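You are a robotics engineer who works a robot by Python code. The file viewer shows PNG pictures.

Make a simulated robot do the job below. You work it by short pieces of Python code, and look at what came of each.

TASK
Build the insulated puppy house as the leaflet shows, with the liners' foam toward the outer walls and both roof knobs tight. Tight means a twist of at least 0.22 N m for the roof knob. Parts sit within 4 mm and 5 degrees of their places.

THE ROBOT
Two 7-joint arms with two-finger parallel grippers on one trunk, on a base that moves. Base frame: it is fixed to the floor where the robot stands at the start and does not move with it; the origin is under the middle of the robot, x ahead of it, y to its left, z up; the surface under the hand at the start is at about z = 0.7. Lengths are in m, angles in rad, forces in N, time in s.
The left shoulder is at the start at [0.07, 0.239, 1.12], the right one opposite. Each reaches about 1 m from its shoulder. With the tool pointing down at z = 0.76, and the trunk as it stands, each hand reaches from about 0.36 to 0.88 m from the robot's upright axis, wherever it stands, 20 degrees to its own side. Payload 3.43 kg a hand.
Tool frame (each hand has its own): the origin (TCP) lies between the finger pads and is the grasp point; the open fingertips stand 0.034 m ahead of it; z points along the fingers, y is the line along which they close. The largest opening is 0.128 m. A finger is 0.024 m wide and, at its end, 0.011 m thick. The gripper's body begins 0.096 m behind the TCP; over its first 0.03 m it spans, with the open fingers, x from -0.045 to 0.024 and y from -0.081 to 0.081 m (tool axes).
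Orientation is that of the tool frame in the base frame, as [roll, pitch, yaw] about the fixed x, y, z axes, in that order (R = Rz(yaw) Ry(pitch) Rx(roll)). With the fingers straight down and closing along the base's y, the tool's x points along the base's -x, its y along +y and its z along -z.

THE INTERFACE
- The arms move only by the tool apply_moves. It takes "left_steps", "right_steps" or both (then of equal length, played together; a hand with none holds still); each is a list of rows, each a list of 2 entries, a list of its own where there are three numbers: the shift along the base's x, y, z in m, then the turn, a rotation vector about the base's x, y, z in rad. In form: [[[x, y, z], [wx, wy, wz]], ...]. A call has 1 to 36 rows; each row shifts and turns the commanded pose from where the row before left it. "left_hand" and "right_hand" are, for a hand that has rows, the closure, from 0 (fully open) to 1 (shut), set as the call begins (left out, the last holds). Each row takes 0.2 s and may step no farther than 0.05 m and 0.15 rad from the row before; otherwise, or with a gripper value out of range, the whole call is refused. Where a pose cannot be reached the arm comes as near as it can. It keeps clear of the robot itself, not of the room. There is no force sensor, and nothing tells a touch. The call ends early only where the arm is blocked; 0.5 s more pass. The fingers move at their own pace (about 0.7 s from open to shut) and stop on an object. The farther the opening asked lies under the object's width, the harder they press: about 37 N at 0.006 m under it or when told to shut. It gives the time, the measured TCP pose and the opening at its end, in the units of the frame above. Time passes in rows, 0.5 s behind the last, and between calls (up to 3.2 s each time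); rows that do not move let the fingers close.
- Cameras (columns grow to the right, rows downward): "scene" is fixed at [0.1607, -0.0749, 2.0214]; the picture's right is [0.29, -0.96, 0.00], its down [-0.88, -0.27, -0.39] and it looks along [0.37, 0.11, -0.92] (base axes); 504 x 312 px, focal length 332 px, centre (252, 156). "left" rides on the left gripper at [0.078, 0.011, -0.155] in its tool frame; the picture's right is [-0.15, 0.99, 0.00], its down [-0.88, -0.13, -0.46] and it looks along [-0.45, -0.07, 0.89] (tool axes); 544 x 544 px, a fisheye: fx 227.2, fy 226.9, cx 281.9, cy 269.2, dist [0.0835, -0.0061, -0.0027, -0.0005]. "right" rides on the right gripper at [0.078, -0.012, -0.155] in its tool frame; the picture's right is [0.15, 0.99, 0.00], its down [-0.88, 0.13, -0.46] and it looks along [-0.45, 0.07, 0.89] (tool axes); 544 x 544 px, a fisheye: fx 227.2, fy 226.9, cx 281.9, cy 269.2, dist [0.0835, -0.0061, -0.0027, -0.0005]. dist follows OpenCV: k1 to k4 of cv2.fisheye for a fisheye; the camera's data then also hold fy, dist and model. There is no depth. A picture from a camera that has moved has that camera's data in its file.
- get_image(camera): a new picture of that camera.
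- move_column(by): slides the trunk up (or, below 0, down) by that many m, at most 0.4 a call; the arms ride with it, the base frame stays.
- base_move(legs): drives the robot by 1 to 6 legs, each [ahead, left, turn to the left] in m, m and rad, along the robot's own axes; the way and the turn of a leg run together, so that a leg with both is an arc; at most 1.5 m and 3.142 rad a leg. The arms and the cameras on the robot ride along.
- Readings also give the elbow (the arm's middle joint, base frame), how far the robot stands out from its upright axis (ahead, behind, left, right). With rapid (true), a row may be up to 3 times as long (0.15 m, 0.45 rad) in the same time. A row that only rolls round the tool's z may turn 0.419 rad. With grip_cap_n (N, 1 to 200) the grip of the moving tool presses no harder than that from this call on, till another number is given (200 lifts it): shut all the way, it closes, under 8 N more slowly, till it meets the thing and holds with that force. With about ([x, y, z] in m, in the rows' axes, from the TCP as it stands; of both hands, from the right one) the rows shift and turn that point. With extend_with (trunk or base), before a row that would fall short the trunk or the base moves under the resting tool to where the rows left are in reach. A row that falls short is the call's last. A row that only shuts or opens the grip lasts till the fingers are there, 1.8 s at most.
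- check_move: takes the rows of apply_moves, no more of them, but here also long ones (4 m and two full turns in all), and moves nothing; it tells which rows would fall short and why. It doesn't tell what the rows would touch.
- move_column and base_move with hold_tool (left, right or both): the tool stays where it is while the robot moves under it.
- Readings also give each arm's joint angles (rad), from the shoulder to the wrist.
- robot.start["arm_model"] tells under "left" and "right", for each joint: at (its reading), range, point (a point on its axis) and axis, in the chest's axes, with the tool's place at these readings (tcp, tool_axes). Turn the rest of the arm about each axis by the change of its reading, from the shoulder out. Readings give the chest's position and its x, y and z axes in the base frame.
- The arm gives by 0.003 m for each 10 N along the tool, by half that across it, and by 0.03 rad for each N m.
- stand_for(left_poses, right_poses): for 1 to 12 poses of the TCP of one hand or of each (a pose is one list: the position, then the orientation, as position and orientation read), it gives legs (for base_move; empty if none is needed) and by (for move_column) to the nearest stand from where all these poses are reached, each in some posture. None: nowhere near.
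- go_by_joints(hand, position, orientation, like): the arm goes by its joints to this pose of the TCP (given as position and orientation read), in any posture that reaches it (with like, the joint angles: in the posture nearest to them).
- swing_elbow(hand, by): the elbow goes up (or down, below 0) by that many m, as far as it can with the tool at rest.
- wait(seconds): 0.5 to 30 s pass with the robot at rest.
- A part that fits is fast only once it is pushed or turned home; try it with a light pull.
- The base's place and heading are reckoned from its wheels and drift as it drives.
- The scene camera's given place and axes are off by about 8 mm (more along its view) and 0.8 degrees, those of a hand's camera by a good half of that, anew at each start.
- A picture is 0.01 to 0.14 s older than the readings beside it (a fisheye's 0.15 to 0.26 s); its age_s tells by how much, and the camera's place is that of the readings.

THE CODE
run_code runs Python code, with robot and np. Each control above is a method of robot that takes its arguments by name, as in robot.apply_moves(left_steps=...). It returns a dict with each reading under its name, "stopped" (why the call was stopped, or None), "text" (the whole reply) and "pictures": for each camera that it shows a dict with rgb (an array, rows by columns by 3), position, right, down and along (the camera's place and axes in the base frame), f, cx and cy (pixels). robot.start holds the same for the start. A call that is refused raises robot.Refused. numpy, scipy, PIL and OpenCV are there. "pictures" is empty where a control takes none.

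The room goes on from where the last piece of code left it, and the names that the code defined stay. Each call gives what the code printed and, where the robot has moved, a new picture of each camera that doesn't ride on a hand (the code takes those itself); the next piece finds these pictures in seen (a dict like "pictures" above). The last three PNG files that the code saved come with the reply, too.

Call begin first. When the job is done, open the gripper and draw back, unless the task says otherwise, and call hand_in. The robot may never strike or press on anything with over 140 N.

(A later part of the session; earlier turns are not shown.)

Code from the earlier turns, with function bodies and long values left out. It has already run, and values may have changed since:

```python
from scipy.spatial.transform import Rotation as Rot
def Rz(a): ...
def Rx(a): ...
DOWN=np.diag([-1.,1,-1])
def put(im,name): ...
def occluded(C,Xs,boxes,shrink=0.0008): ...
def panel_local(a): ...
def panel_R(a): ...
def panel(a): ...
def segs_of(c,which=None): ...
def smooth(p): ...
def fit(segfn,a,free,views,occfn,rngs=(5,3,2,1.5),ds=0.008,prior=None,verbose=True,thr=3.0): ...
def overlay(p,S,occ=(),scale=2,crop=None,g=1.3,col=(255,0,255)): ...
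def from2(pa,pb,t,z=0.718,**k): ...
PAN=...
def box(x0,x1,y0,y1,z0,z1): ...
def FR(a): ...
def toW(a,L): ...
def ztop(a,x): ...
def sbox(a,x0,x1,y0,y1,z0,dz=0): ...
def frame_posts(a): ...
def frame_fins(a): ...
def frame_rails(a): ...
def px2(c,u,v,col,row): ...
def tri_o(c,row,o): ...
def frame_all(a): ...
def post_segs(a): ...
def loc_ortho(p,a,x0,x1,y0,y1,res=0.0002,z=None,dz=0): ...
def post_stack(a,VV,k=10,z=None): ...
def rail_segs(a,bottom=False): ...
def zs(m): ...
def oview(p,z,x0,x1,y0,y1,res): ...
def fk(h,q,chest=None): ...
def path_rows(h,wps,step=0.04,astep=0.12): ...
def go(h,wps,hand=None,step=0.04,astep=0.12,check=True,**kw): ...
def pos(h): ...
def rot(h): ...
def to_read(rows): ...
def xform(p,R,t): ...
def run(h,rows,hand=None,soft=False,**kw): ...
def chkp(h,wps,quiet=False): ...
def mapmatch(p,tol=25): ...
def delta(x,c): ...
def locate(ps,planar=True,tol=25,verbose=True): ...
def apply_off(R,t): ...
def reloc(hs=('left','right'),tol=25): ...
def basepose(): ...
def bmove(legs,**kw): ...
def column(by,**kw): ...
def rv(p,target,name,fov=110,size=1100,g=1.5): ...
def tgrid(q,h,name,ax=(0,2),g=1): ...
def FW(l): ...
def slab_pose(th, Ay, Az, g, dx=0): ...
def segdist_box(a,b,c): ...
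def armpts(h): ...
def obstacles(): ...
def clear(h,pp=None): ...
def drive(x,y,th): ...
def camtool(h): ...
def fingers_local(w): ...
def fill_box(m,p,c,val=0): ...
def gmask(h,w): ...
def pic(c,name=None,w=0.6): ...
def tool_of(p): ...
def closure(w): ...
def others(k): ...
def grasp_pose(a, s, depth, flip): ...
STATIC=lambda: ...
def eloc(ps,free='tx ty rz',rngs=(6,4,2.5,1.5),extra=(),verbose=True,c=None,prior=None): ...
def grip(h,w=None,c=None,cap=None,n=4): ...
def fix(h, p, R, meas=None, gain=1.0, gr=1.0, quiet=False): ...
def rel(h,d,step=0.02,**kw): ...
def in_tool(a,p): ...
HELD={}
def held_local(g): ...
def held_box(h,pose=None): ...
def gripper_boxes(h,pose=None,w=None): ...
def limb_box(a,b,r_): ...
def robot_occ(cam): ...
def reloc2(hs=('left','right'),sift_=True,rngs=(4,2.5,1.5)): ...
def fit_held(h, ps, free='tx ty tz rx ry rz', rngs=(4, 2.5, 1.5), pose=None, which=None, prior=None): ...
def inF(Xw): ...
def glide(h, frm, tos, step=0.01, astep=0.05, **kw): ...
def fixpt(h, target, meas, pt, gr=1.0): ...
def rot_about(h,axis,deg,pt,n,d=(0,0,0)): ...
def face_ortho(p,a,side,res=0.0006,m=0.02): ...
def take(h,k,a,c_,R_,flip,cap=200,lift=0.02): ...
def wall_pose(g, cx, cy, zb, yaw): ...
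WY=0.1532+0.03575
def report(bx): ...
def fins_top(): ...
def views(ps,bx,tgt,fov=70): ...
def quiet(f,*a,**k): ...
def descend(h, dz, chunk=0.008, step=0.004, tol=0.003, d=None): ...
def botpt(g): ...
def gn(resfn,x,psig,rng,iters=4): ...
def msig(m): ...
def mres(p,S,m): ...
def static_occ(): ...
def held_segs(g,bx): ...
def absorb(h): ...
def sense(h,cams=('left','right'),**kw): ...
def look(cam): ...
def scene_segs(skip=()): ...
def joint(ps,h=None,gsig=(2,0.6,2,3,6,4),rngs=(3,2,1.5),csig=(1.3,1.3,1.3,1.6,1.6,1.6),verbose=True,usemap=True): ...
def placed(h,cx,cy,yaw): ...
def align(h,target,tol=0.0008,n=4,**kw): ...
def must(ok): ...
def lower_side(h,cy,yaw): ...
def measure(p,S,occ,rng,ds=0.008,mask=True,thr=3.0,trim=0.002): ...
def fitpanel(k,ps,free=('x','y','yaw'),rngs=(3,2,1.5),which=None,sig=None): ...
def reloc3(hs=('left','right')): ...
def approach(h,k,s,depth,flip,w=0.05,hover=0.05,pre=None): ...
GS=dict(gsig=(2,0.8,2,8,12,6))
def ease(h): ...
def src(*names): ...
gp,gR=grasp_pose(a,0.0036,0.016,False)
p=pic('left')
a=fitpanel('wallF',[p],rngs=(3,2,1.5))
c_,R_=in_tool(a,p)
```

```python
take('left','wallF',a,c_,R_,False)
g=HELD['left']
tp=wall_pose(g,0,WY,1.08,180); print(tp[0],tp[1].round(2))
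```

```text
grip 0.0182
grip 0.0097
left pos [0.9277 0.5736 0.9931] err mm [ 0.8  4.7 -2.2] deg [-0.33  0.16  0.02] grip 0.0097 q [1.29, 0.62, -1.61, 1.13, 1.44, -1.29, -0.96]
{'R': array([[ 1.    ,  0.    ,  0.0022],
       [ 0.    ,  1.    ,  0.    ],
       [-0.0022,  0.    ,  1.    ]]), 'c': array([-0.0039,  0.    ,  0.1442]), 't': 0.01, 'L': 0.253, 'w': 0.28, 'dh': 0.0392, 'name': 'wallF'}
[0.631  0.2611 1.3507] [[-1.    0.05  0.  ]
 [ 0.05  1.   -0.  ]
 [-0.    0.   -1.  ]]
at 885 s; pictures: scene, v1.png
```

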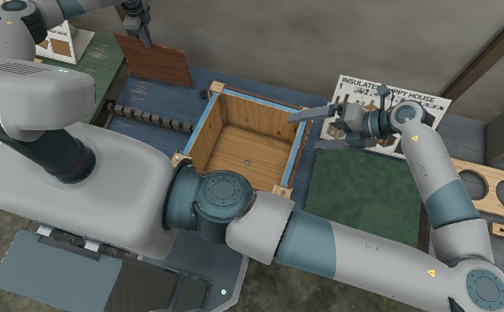

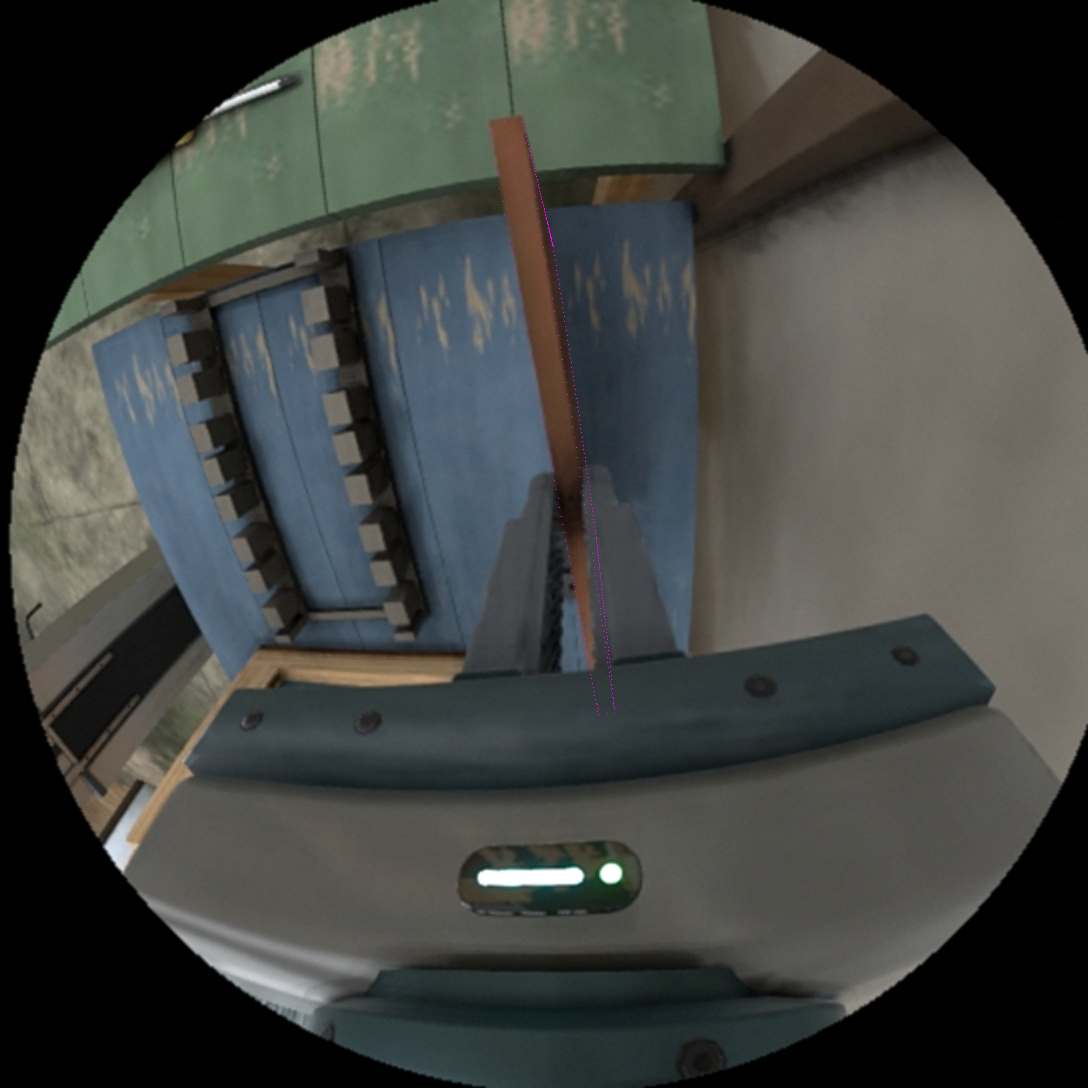

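```python
go('left',[((0.90,0.565,1.10),None),((0.80,0.53,1.36),None)],step=0.025)
go('left',[((0.78,0.51,1.36),Rz(-2.6)@DOWN)],astep=0.08); clear('left')
drive(0.04,0,0)
reloc3(); print(basepose())
Ro=Rx(45)@Rz(-180)@DOWN
go('right',[((0.55,-0.15,1.22),Ro),((0.55,-0.01,1.15),Ro)]); clear('right')
vp,bx,ps=sense('left',**GS); report(bx)
views(ps,bx,FW([0,WY,1.05]),fov=90)
```

```text
left pos [0.8007 0.5325 1.359 ] err mm [ 0.7  2.5 -1. ] deg [-0.1   0.12  0.08] grip 0.0097 q [1.8, 0.82, -1.45, 1.74, 1.78, -1.83, -0.55]
left pos [0.7802 0.5135 1.3601] err mm [0.2 3.5 0.1] deg [ 0.03 -0.06 -0.07] grip 0.0097 q [1.89, 0.82, -1.56, 1.81, 1.84, -1.75, 0.97]
left elbow [0.581 0.778 1.526] wrist [0.78  0.513 1.596] ['upper 0.365 post1', 'fore 0.599 post1']
base [ 0.0348 -0.0018  0.003 ] stands out [0.628, 0.299, 0.602, 0.739]
locate: n 439 inl 388 med 0.35 delta mm/mrad [-0.9  4.1  0.   0.   0.   2. ]
joint n 1198 [324, 94] med 0.18 [-1.2 -0.6 -0.9  0.  -1.2  0.4] | [-0.7  0.3  0.5 -0.1  0.  -1.3]
[0.034  0.0012 0.005 ]
right pos [ 0.5477 -0.0086  1.1518] err mm [-2.3  1.4  1.8] deg [ 0.13 -0.06 -0.12] grip 0.1278 q [1.3, 0.73, -1.51, 2.08, -1.59, 0.8, 1.25]
right elbow [ 0.439 -0.497  1.328] wrist [ 0.546 -0.176  1.318] ['upper 0.345 post0', 'fore 0.223 post0']
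joint n 1294 [294, 72] med 0.18 [ 0.2 -1.8 -0.7 -0.6 -0.4 -2.3] | [-0.8 -0.5 -0.4  0.5  0.8 -1.3] | [ 1.  -0.2  1.2  4.1  1.6  0.7]
bottom ends [ 118.8  191.7 1085.7] [-161.2  190.5 1085.3] mid [ -21.2  191.1 1085.5] top mid [ -21.5  192.  1338.5]
at 900 s; pictures: scene, v1.png, v2.png
```

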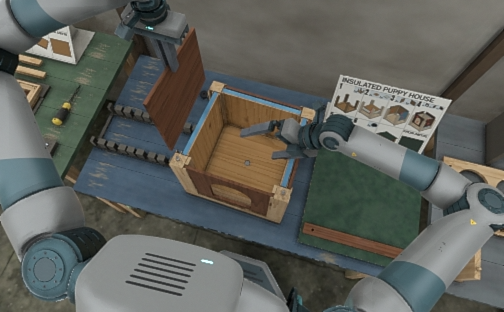

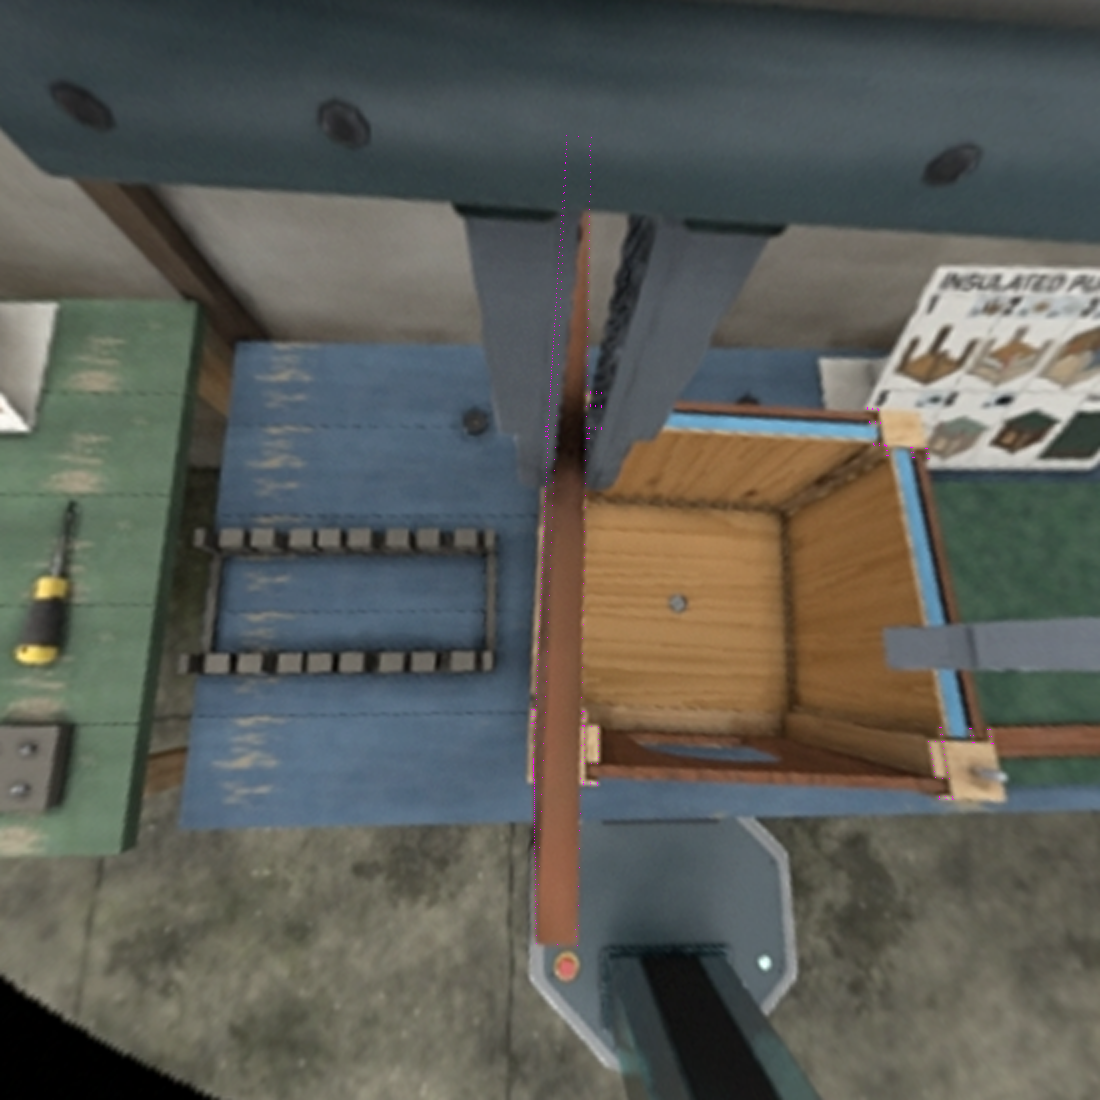

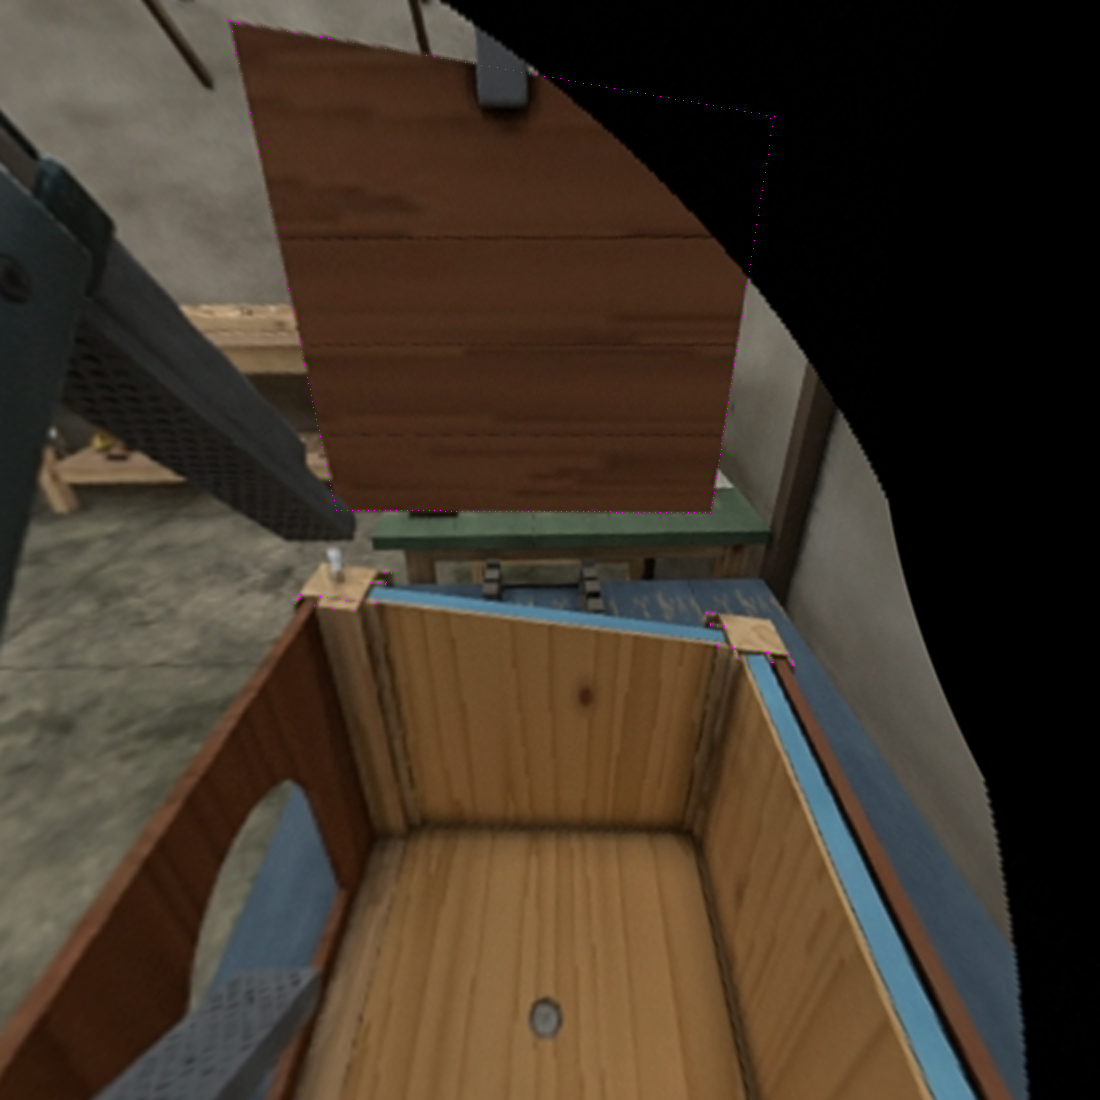

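```python
absorb('left'); g=HELD['left']
vp,bx,ps=sense('left',**GS)
t1=wall_pose(g,0,WY,1.08,180); t2=wall_pose(g,0,WY,1.05,180); glide('left',vp,[t1,t2],step=0.008)
vp,bx,ps=sense('left',**GS); report(bx)
tp=wall_pose(g,0,WY,1.031,180); glide('left',vp,[tp],step=0.005); vp,bx,ps=align('left',tp,**GS)
views(ps,bx,FW([-0.14,WY,1.02]),fov=70)
```

```text
joint n 1330 [305, 80] med 0.18 [ 0.  -1.8 -0.7 -0.6 -0.3 -2.5] | [-0.9 -1.1  0.   0.2  0.2 -1. ] | [ 0.   0.   0.   0.1 -0.2 -0.3]
left pos [0.631  0.2641 1.3228] err mm [-1.   0.4  0.8] deg [-0.21 -0.2   0.26] grip 0.0097 q [1.82, 0.8, -1.57, 1.79, 1.78, -1.7, 0.96]
joint n 1285 [285, 72] med 0.17 [-0.3 -1.6 -0.2  2.   1.4 -0.6] | [-0.8 -1.2 -0.2  0.6  0.4 -0.9] | [-0.1  0.2 -0.7 -1.1 -1.2 -0.9]
bottom ends [ 140.3  188.1 1050.8] [-139.7  186.6 1050. ] mid [   0.3  187.4 1050.4] top mid [  -0.4  187.9 1303.4]
left pos [0.63   0.2629 1.3038] err mm [-2.5 -1.8  1.2] deg [ 0.06 -0.26  0.11] grip 0.0097 q [1.8, 0.8, -1.58, 1.8, 1.75, -1.68, 0.96]
joint n 1301 [286, 70] med 0.17 [-0.3 -1.5 -1.6  0.  -0.2 -1.7] | [-0.7 -1.2 -0.2  0.6  0.4 -0.7] | [-0.1  0.2 -0.6  0.9 -1.  -0.2]
bottom ends [ 139.5  188.7 1031.6] [-140.5  189.9 1032.1] mid [  -0.5  189.3 1031.9] top mid [  -0.1  188.5 1284.9]
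at 906 s; pictures: scene, v1.png, v2.png
```

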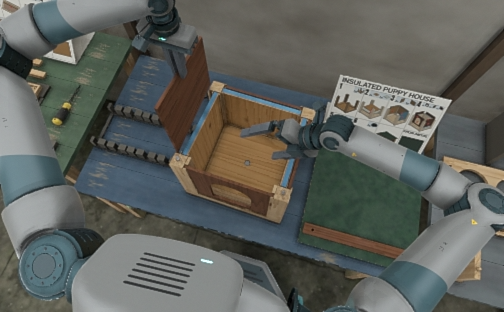

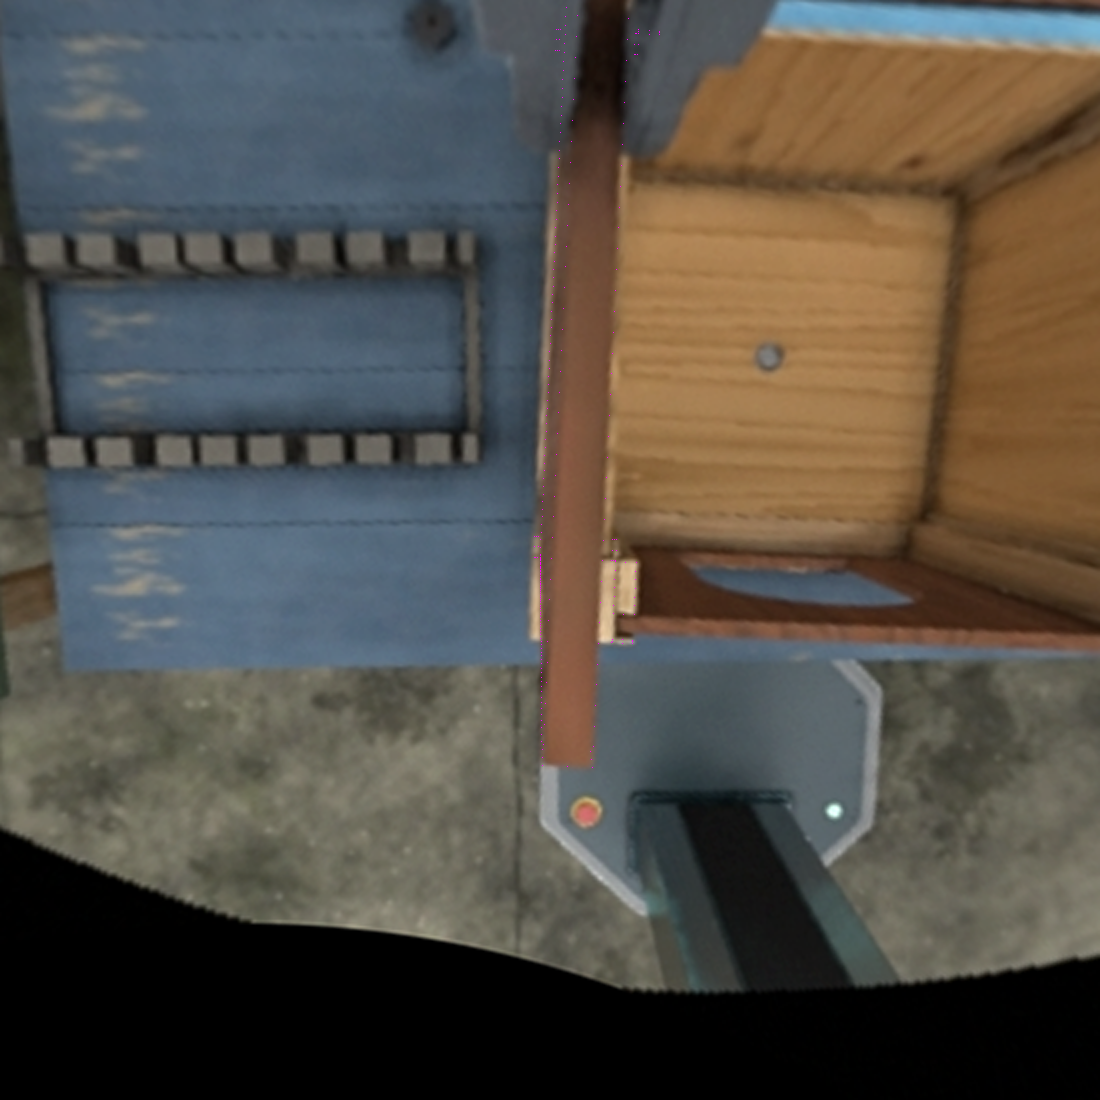

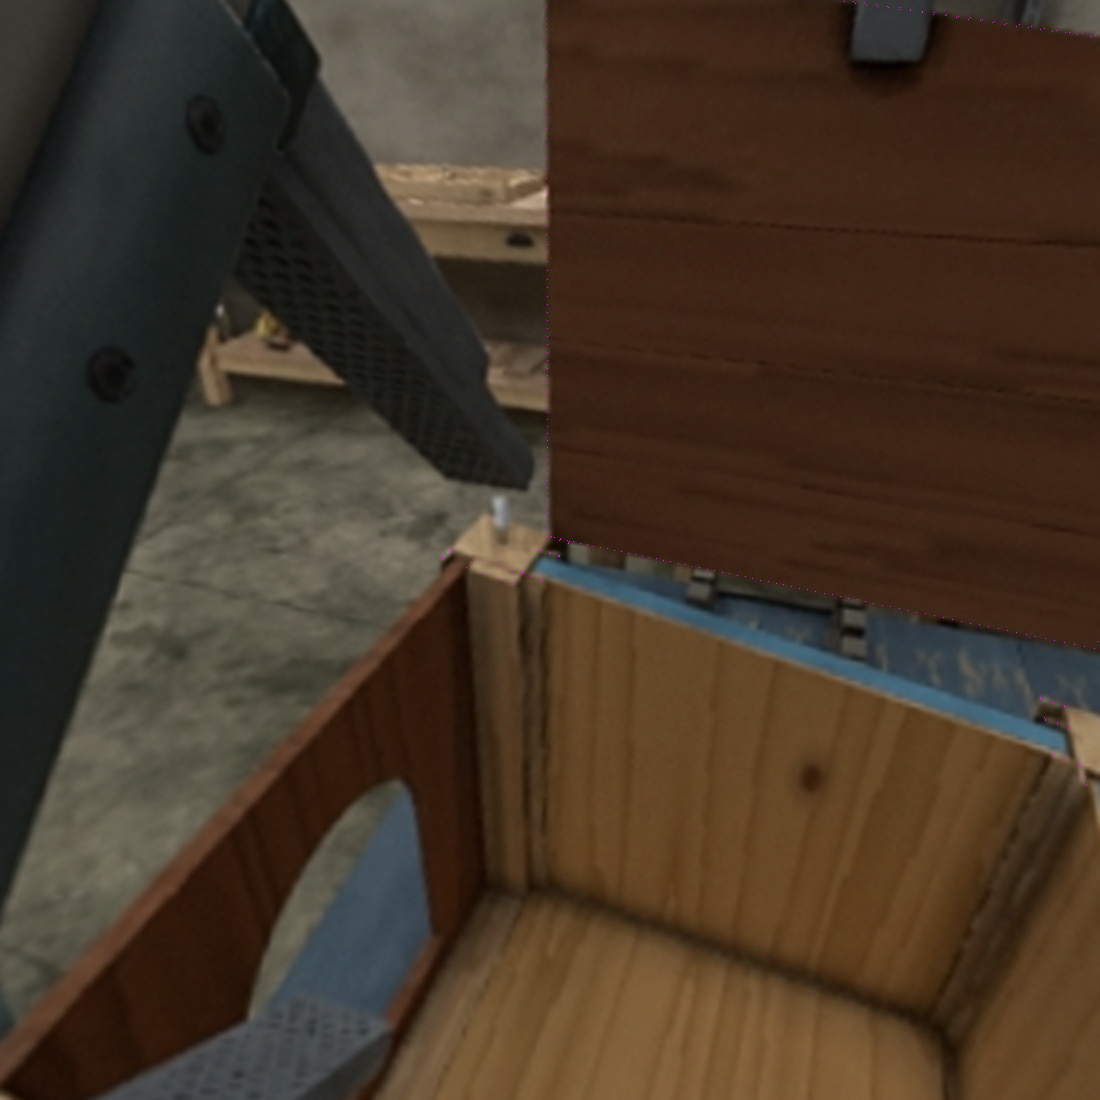

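```python
vp,bx,ps=lower_side('left',WY,180)
views(ps,bx,FW([0,WY,0.99]),fov=90)
```

```text
resistance at step 1 lag 6.1 turn [ 0.2   0.56 -0.06]
Traceback (most recent call last):
  File "code104", line 1, in <module>
    vp,bx,ps=lower_side('left',WY,180)
             ~~~~~~~~~~^^^^^^^^^^^^^^^
  File "code77", line 6, in lower_side
    must(descend(h,0.018,chunk=0.006))
    ~~~~^^^^^^^^^^^^^^^^^^^^^^^^^^^^^^
  File "code77", line 3, in must
    if not ok: raise Halt('resistance')
               ^^^^^^^^^^^^^^^^^^^^^^^^
Halt: resistance
at 907 s; pictures: scene
```

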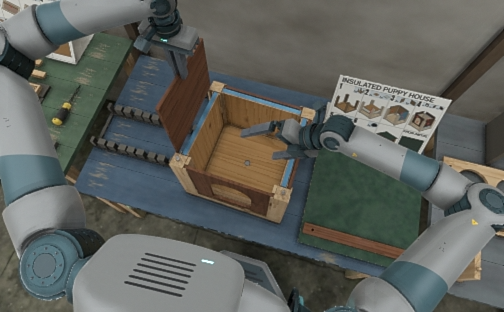

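```python
vp,bx,ps=sense('left',**GS); report(bx)
q0=ps
rel('left',[0,0,0.011],step=0.004)
vp,bx,ps=sense('left',**GS); report(bx)
views([q0[1],ps[1]],bx,FW([-0.14,WY,1.02]),fov=25)
```

```text
joint n 1294 [265, 65] med 0.18 [-0.2 -2.  -0.8  1.9 -0.5 -2.6] | [ 0.3 -1.5 -0.   0.5 -0.4 -1.9] | [-0.1  0.1 -0.6 -0.8  3.2  0.9]
bottom ends [ 138.7  188.9 1024. ] [-141.3  190.5 1027.2] mid [  -1.3  189.7 1025.6] top mid [   1.6  188.1 1278.6]
left pos [0.6316 0.2637 1.3038] err mm [-0.9 -1.   2.2] deg [ 0.01 -0.14  0.05] grip 0.0097 q [1.8, 0.8, -1.59, 1.8, 1.75, -1.68, 0.96]
joint n 1341 [269, 74] med 0.19 [ 0.7 -1.2 -1.8  2.3 -0.1 -0.8] | [-0.3 -1.6 -1.3 -0.5 -0.4 -0.9] | [-0.3  0.1 -0.7 -0.3  5.8  0.1]
bottom ends [ 138.1  189.6 1029.4] [-141.9  190.9 1031.9] mid [  -1.9  190.3 1030.7] top mid [   0.3  189.1 1283.6]
at 909 s; pictures: scene, v1.png, v2.png
```

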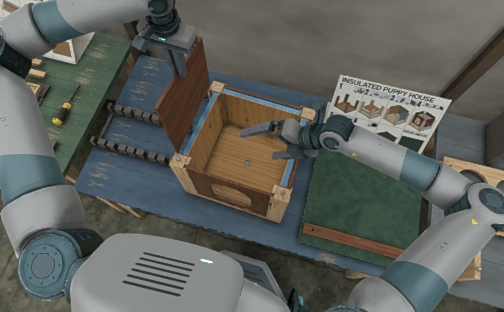

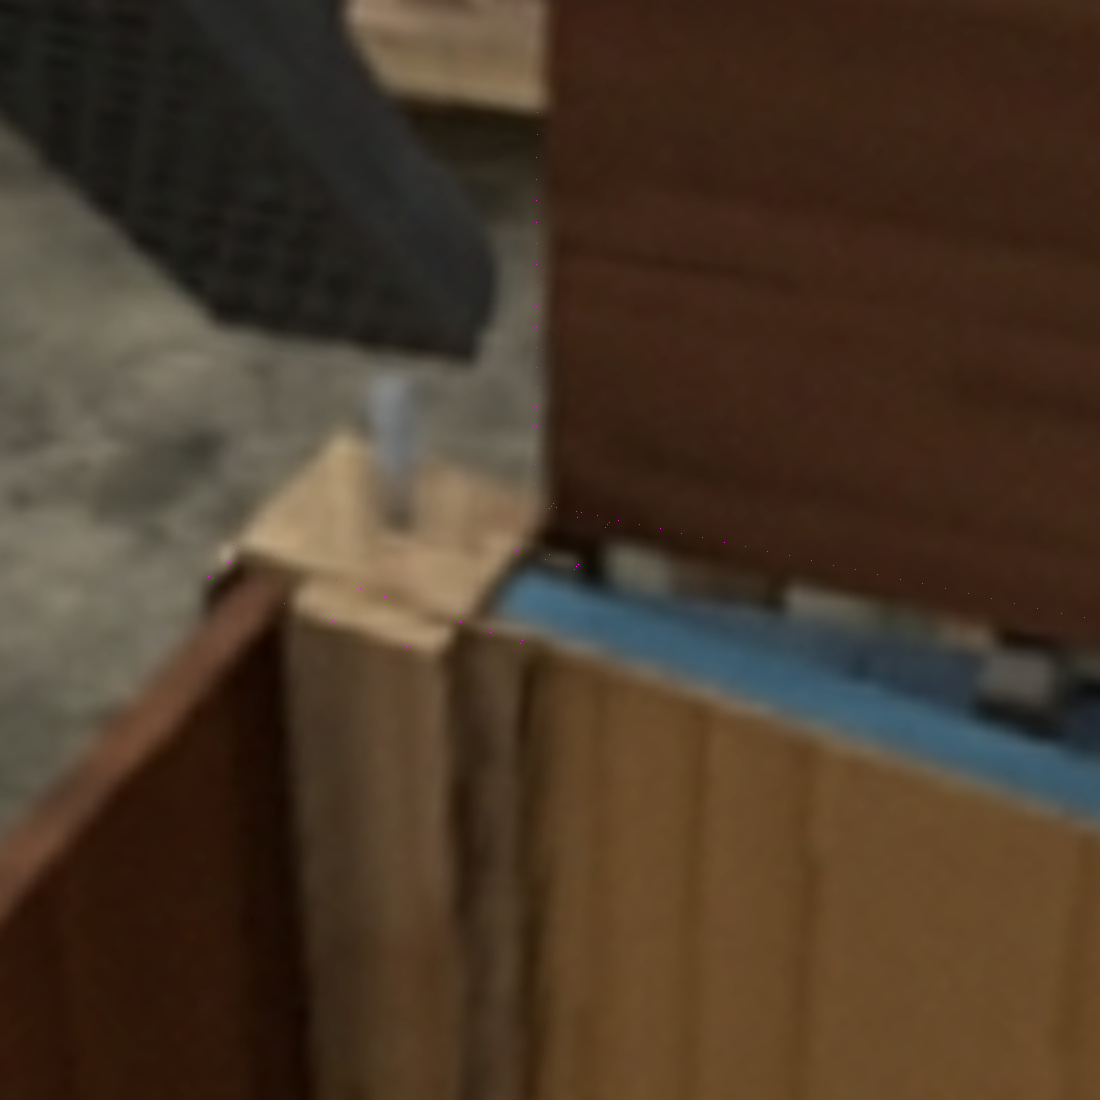

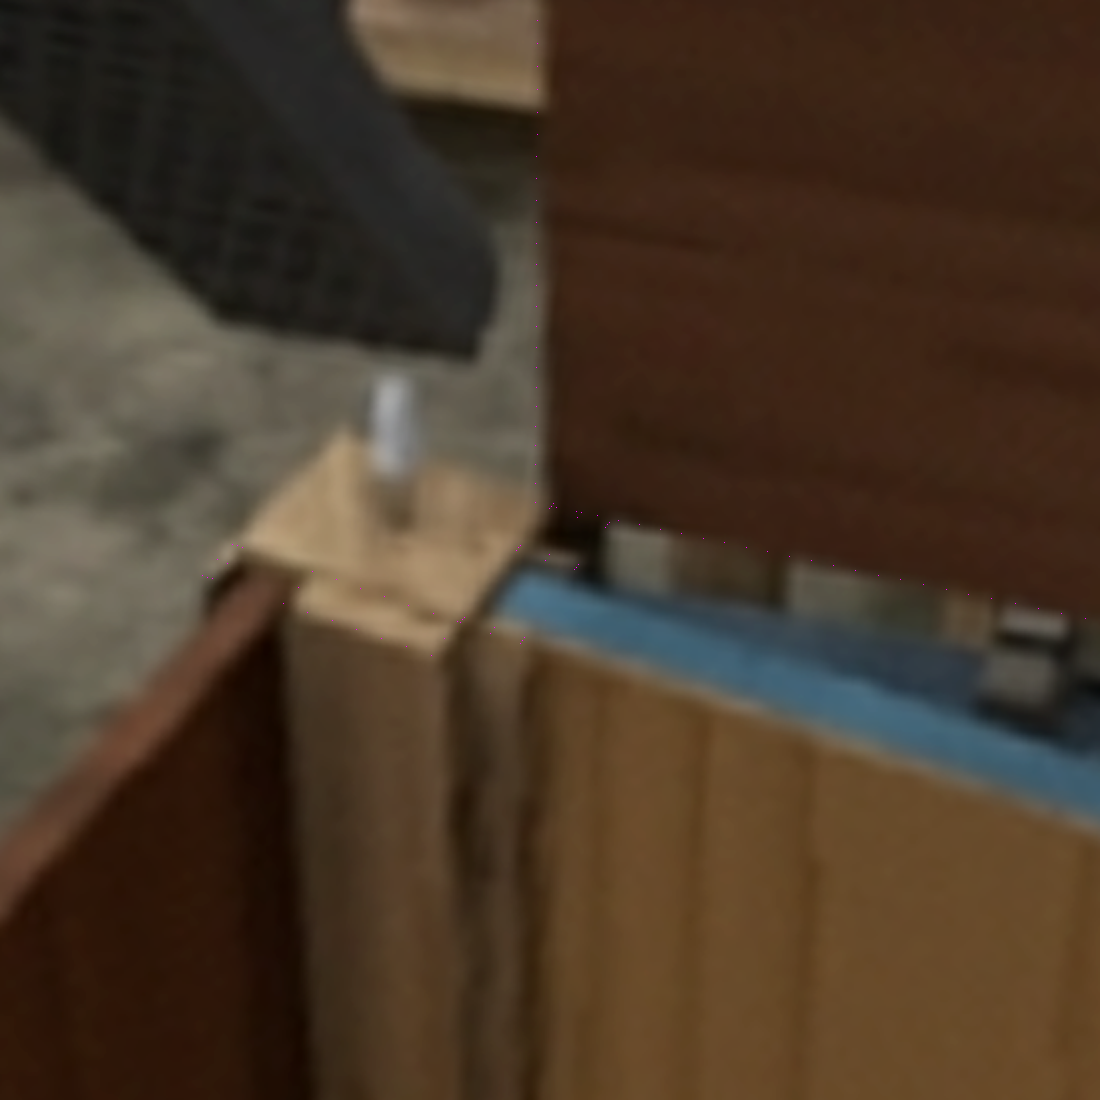

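```python
absorb('left'); g=HELD['left']
tp=wall_pose(g,0.001,WY,1.031,180); vp,bx,ps=align('left',tp,tol=0.0006,**GS)
e1,e2=report(bx)
views(ps,bx,FW([-0.14,WY,1.02]),fov=25)
```

```text
joint n 1327 [274, 65] med 0.19 [ 0.6 -1.4 -1.8  2.4 -0.2 -0.7] | [-0.3 -1.8 -1.1 -0.5 -0.4 -0.7] | [-0.1  0.  -0.1  0.   0.2  0.1]
bottom ends [ 138.3  189.6 1029.5] [-141.7  190.9 1032. ] mid [  -1.7  190.2 1030.7] top mid [   0.5  189.1 1283.7]
fixpt [ 1.3 -1.4  0.2] [-0.  -5.1  0. ]
joint n 1276 [270, 62] med 0.18 [ 0.1 -1.5 -1.5 -0.3 -0.8 -1.8] | [-0.4 -1.7 -1.1 -0.3 -0.6 -0.9] | [ 0.2  0.1  0.  -1.2 -2.8 -0.2]
bottom ends [ 139.9  187.8 1030.4] [-140.1  188.9 1031.9] mid [  -0.1  188.3 1031.2] top mid [   1.3  186.9 1284.2]
fixpt [ 1.1  0.6 -0.2] [-0. -0.  0.]
joint n 1318 [274, 70] med 0.18 [ 0.7 -1.3 -1.3  1.7 -0.3 -1.6] | [-0.2 -1.9 -1.2 -0.3 -0.4 -0.8] | [ 0.   0.1 -0.1 -0.2 -1.6 -0.2]
bottom ends [ 140.7  188.7 1029.7] [-139.3  189.9 1031.6] mid [   0.7  189.3 1030.6] top mid [   2.4  188.2 1283.6]
fixpt [ 0.3 -0.4  0.4] [-0. -0.  0.]
joint n 1329 [278, 70] med 0.18 [ 0.7 -1.2 -1.3  1.7 -0.1 -1.6] | [-0.4 -1.8 -1.2 -0.1 -0.4 -1. ] | [ 0.1  0.1 -0.  -0.4 -1.7 -0.3]
bottom ends [ 140.7  188.7 1029.7] [-139.3  189.9 1031.5] mid [   0.7  189.3 1030.6] top mid [   2.4  188.1 1283.6]
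bottom ends [ 140.7  188.7 1029.7] [-139.3  189.9 1031.5] mid [   0.7  189.3 1030.6] top mid [   2.4  188.1 1283.6]
at 914 s; pictures: scene, v1.png, v2.png
```

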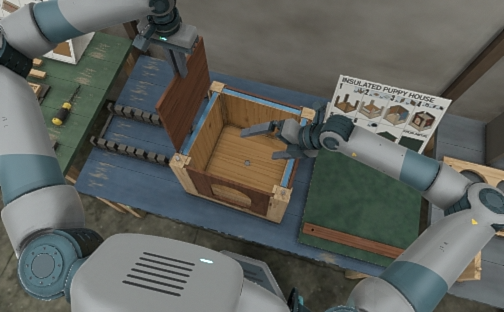

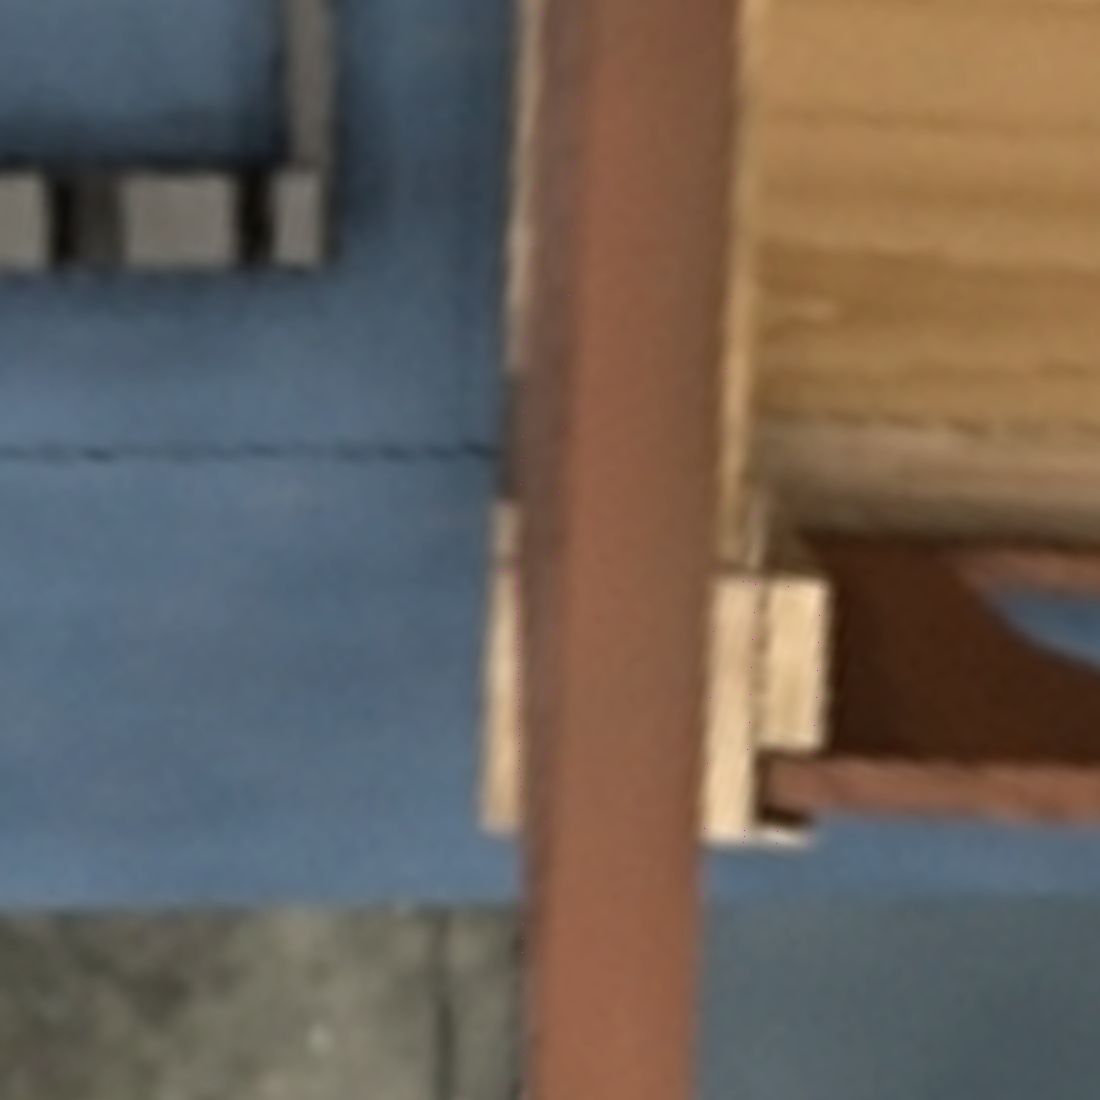

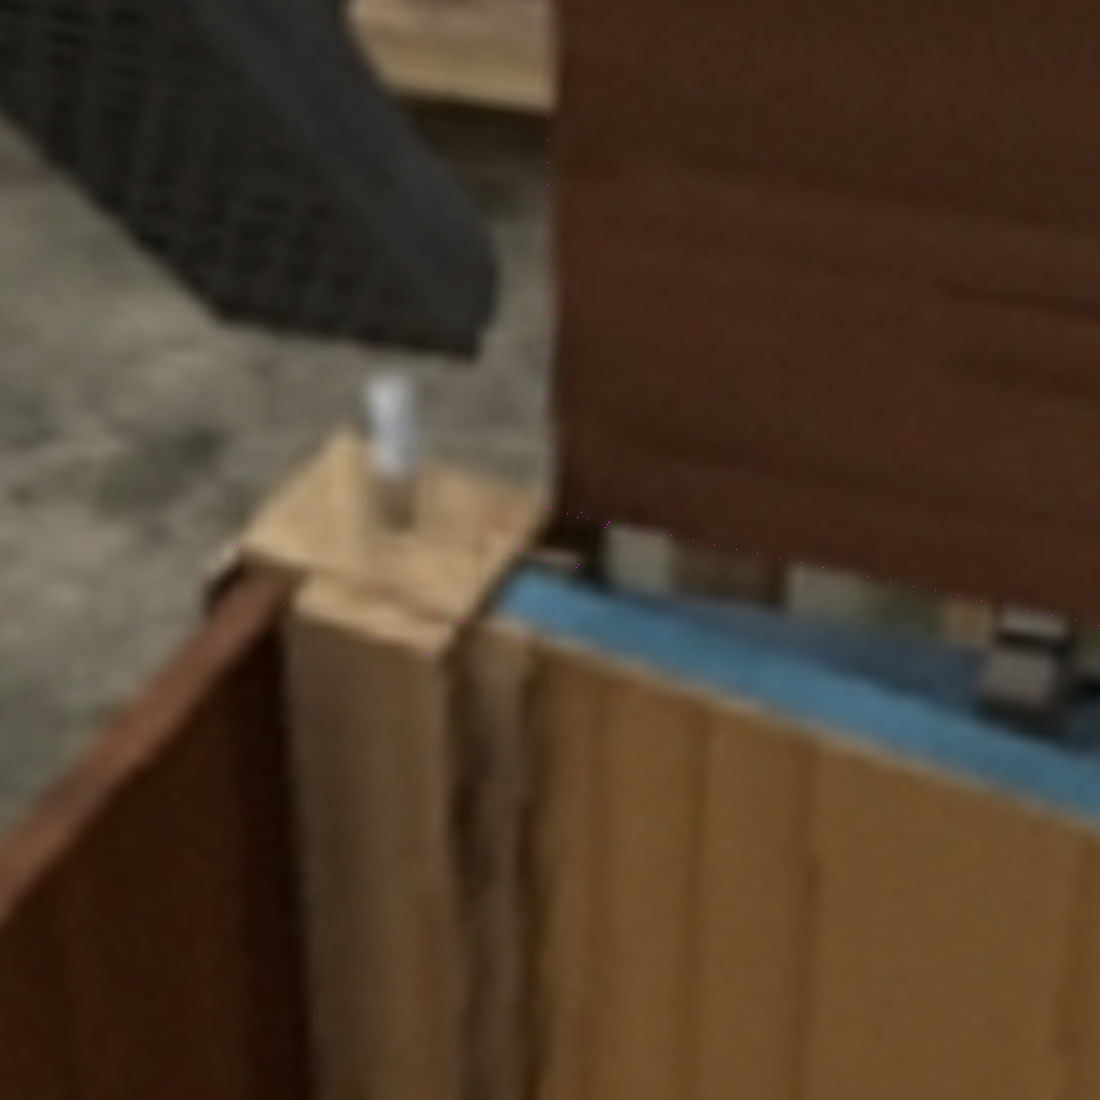

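```python
absorb('left'); g=HELD['left']
tp=wall_pose(g,0.0012,WY,1.031,180); fixpt('left',tp,vp,botpt(g),np.array([0,0.8,0]))
vp,bx,ps=sense('left',**GS); report(bx)
must(descend('left',0.018,chunk=0.003,tol=0.0025))
vp,bx,ps=sense('left',**GS); report(bx)
views(ps,bx,FW([-0.14,WY,1.02]),fov=35)
```

```text
fixpt [-0.9 -0.5  0.4] [-0.  -3.9  0. ]
joint n 1280 [255, 75] med 0.18 [ 0.5 -2.  -1.7  2.6 -1.6 -2.9] | [-0.2 -1.8 -1.1 -0.4 -0.3 -0.3] | [-0.1  0.  -0.2  0.4  1.1  0.1]
bottom ends [ 142.2  187.9 1031.4] [-137.8  189.1 1031.6] mid [   2.2  188.5 1031.5] top mid [   2.4  186.8 1284.5]
down 0.018 lag -0.3 turn [0.   0.   0.06]
joint n 1298 [264, 71] med 0.18 [-0.5 -1.8 -2.2  1.8 -0.2 -0.5] | [-0.3 -1.7 -1.1 -0.3 -0.3 -0.7] | [-0.   0.  -0.   1.5  0.3 -0.4]
bottom ends [ 141.6  187.1 1013.3] [-138.4  188.1 1013.2] mid [   1.6  187.6 1013.3] top mid [   1.6  186.2 1266.3]
at 919 s; pictures: scene, v1.png, v2.png
```

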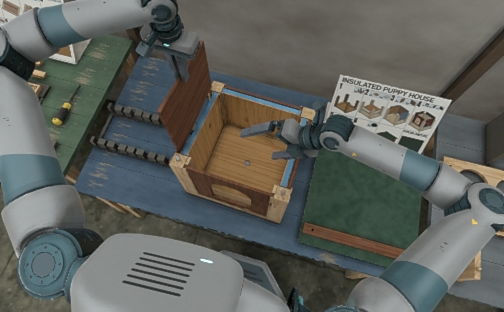

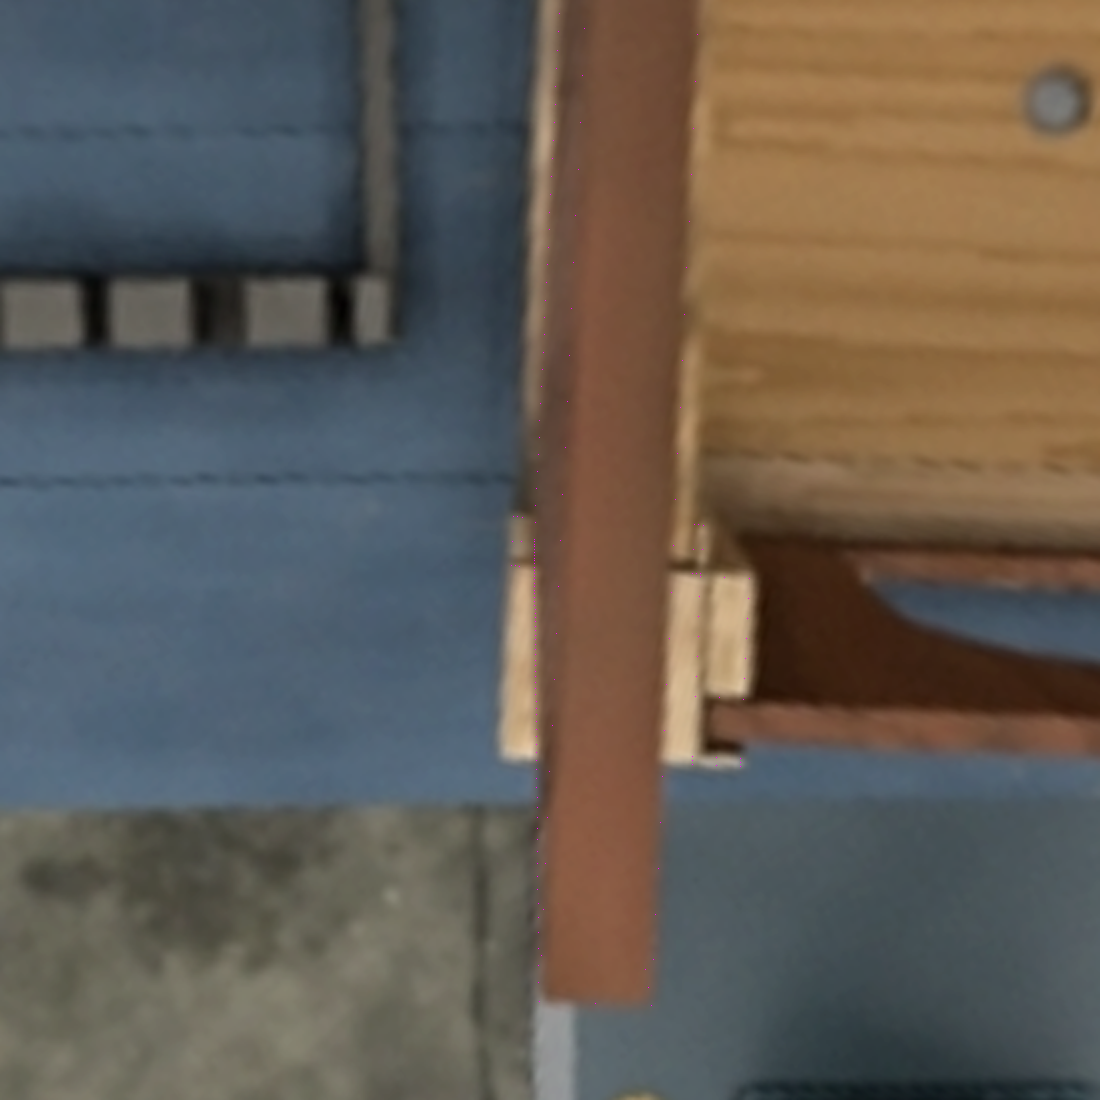

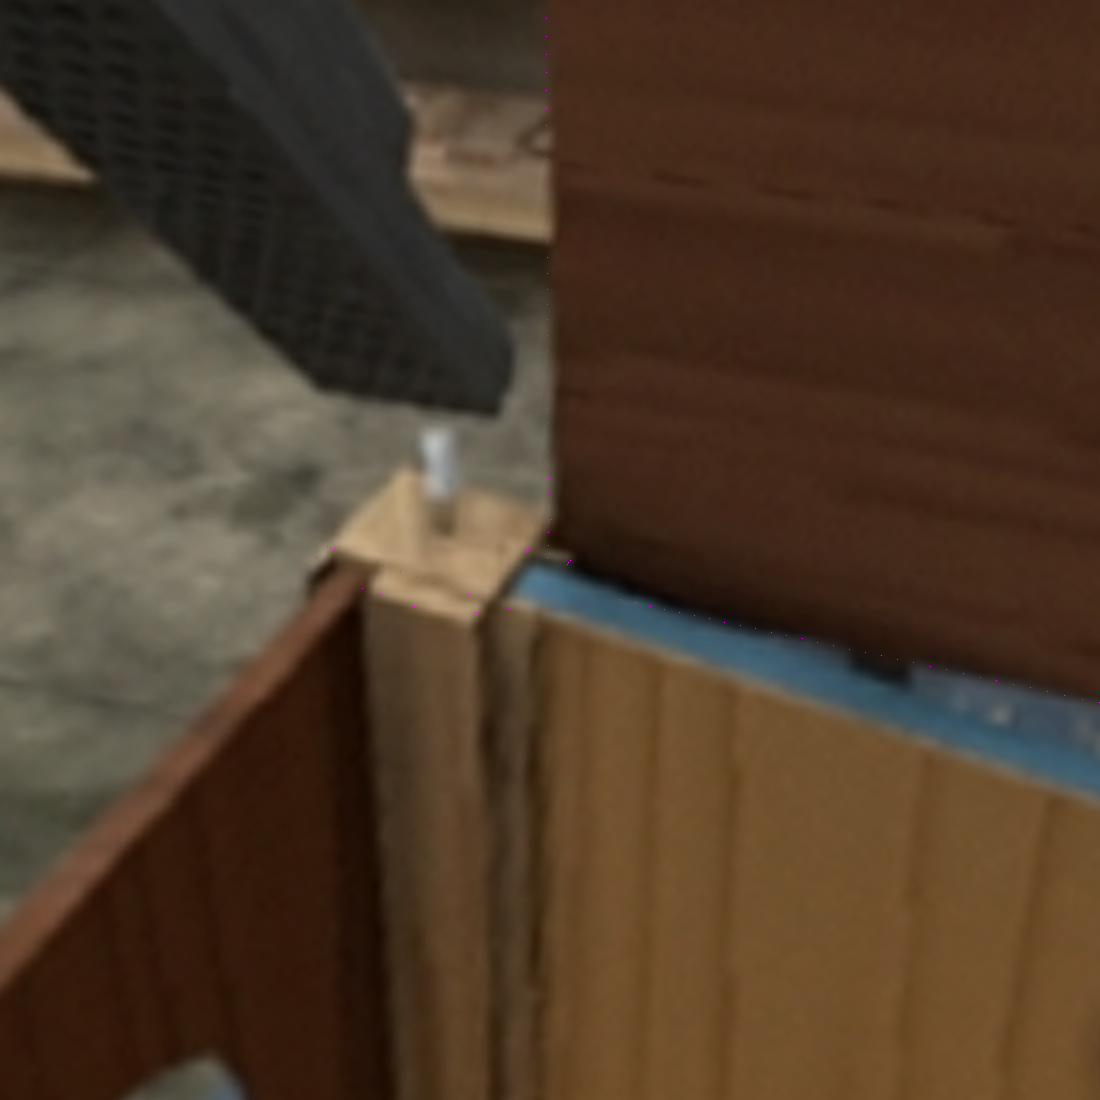

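```python
absorb('left'); g=HELD['left']
tp=wall_pose(g,0,WY+0.0002,0.992,180); d=tp[0]+tp[1]@botpt(g)-(vp[0]+vp[1]@botpt(g)); rel('left',d,step=0.005,quiet=True)
vp,bx,ps=align('left',tp,n=3)
must(descend('left',0.021,chunk=0.003,tol=0.0025))
vp,bx,ps=sense('left'); report(bx)
views(ps,bx,FW([0.1,WY,0.99]),fov=60)
```

```text
joint n 1288 [268, 66] med 0.18 [-0.2 -1.2 -2.1  1.7 -0.2 -0.5] | [-0.3 -1.8 -1.2  0.1 -0.3 -0.7] | [ 0.2 -0.   0.2  1.2 -1.7 -1.3]
bottom ends [140.3 188.  992.2] [-139.7  188.3  991.8] mid [  0.3 188.2 992. ] top mid [  -0.   187.8 1245. ]
fixpt [-0.2  1.   0. ] [-0.  0.  0.]
joint n 1310 [258, 72] med 0.19 [ 0.6 -0.4 -1.7  1.3  1.6  1.1] | [-0.1 -1.8 -1.2 -0.4 -0.3 -0.4] | [ 0.2  0.   0.3  1.7 -1.  -1.3]
bottom ends [139.9 188.2 991.9] [-140.1  188.3  991.6] mid [ -0.1 188.3 991.7] top mid [  -0.4  188.8 1244.7]
down 0.021 lag -0.3 turn [-0.06  0.    0.06]
joint n 1271 [249, 66] med 0.2 [-1.2 -1.4  0.4  0.9 -0.5 -3. ] | [-0.4 -1.9 -1.1 -0.2 -0.6 -0.7] | [ 0.4  0.1  0.3  5.7 -3.9 -3.5]
bottom ends [140.5 188.6 971.6] [-139.5  188.4  969.9] mid [  0.5 188.5 970.7] top mid [  -1.   190.  1223.7]
at 928 s; pictures: scene, v1.png, v2.png
```

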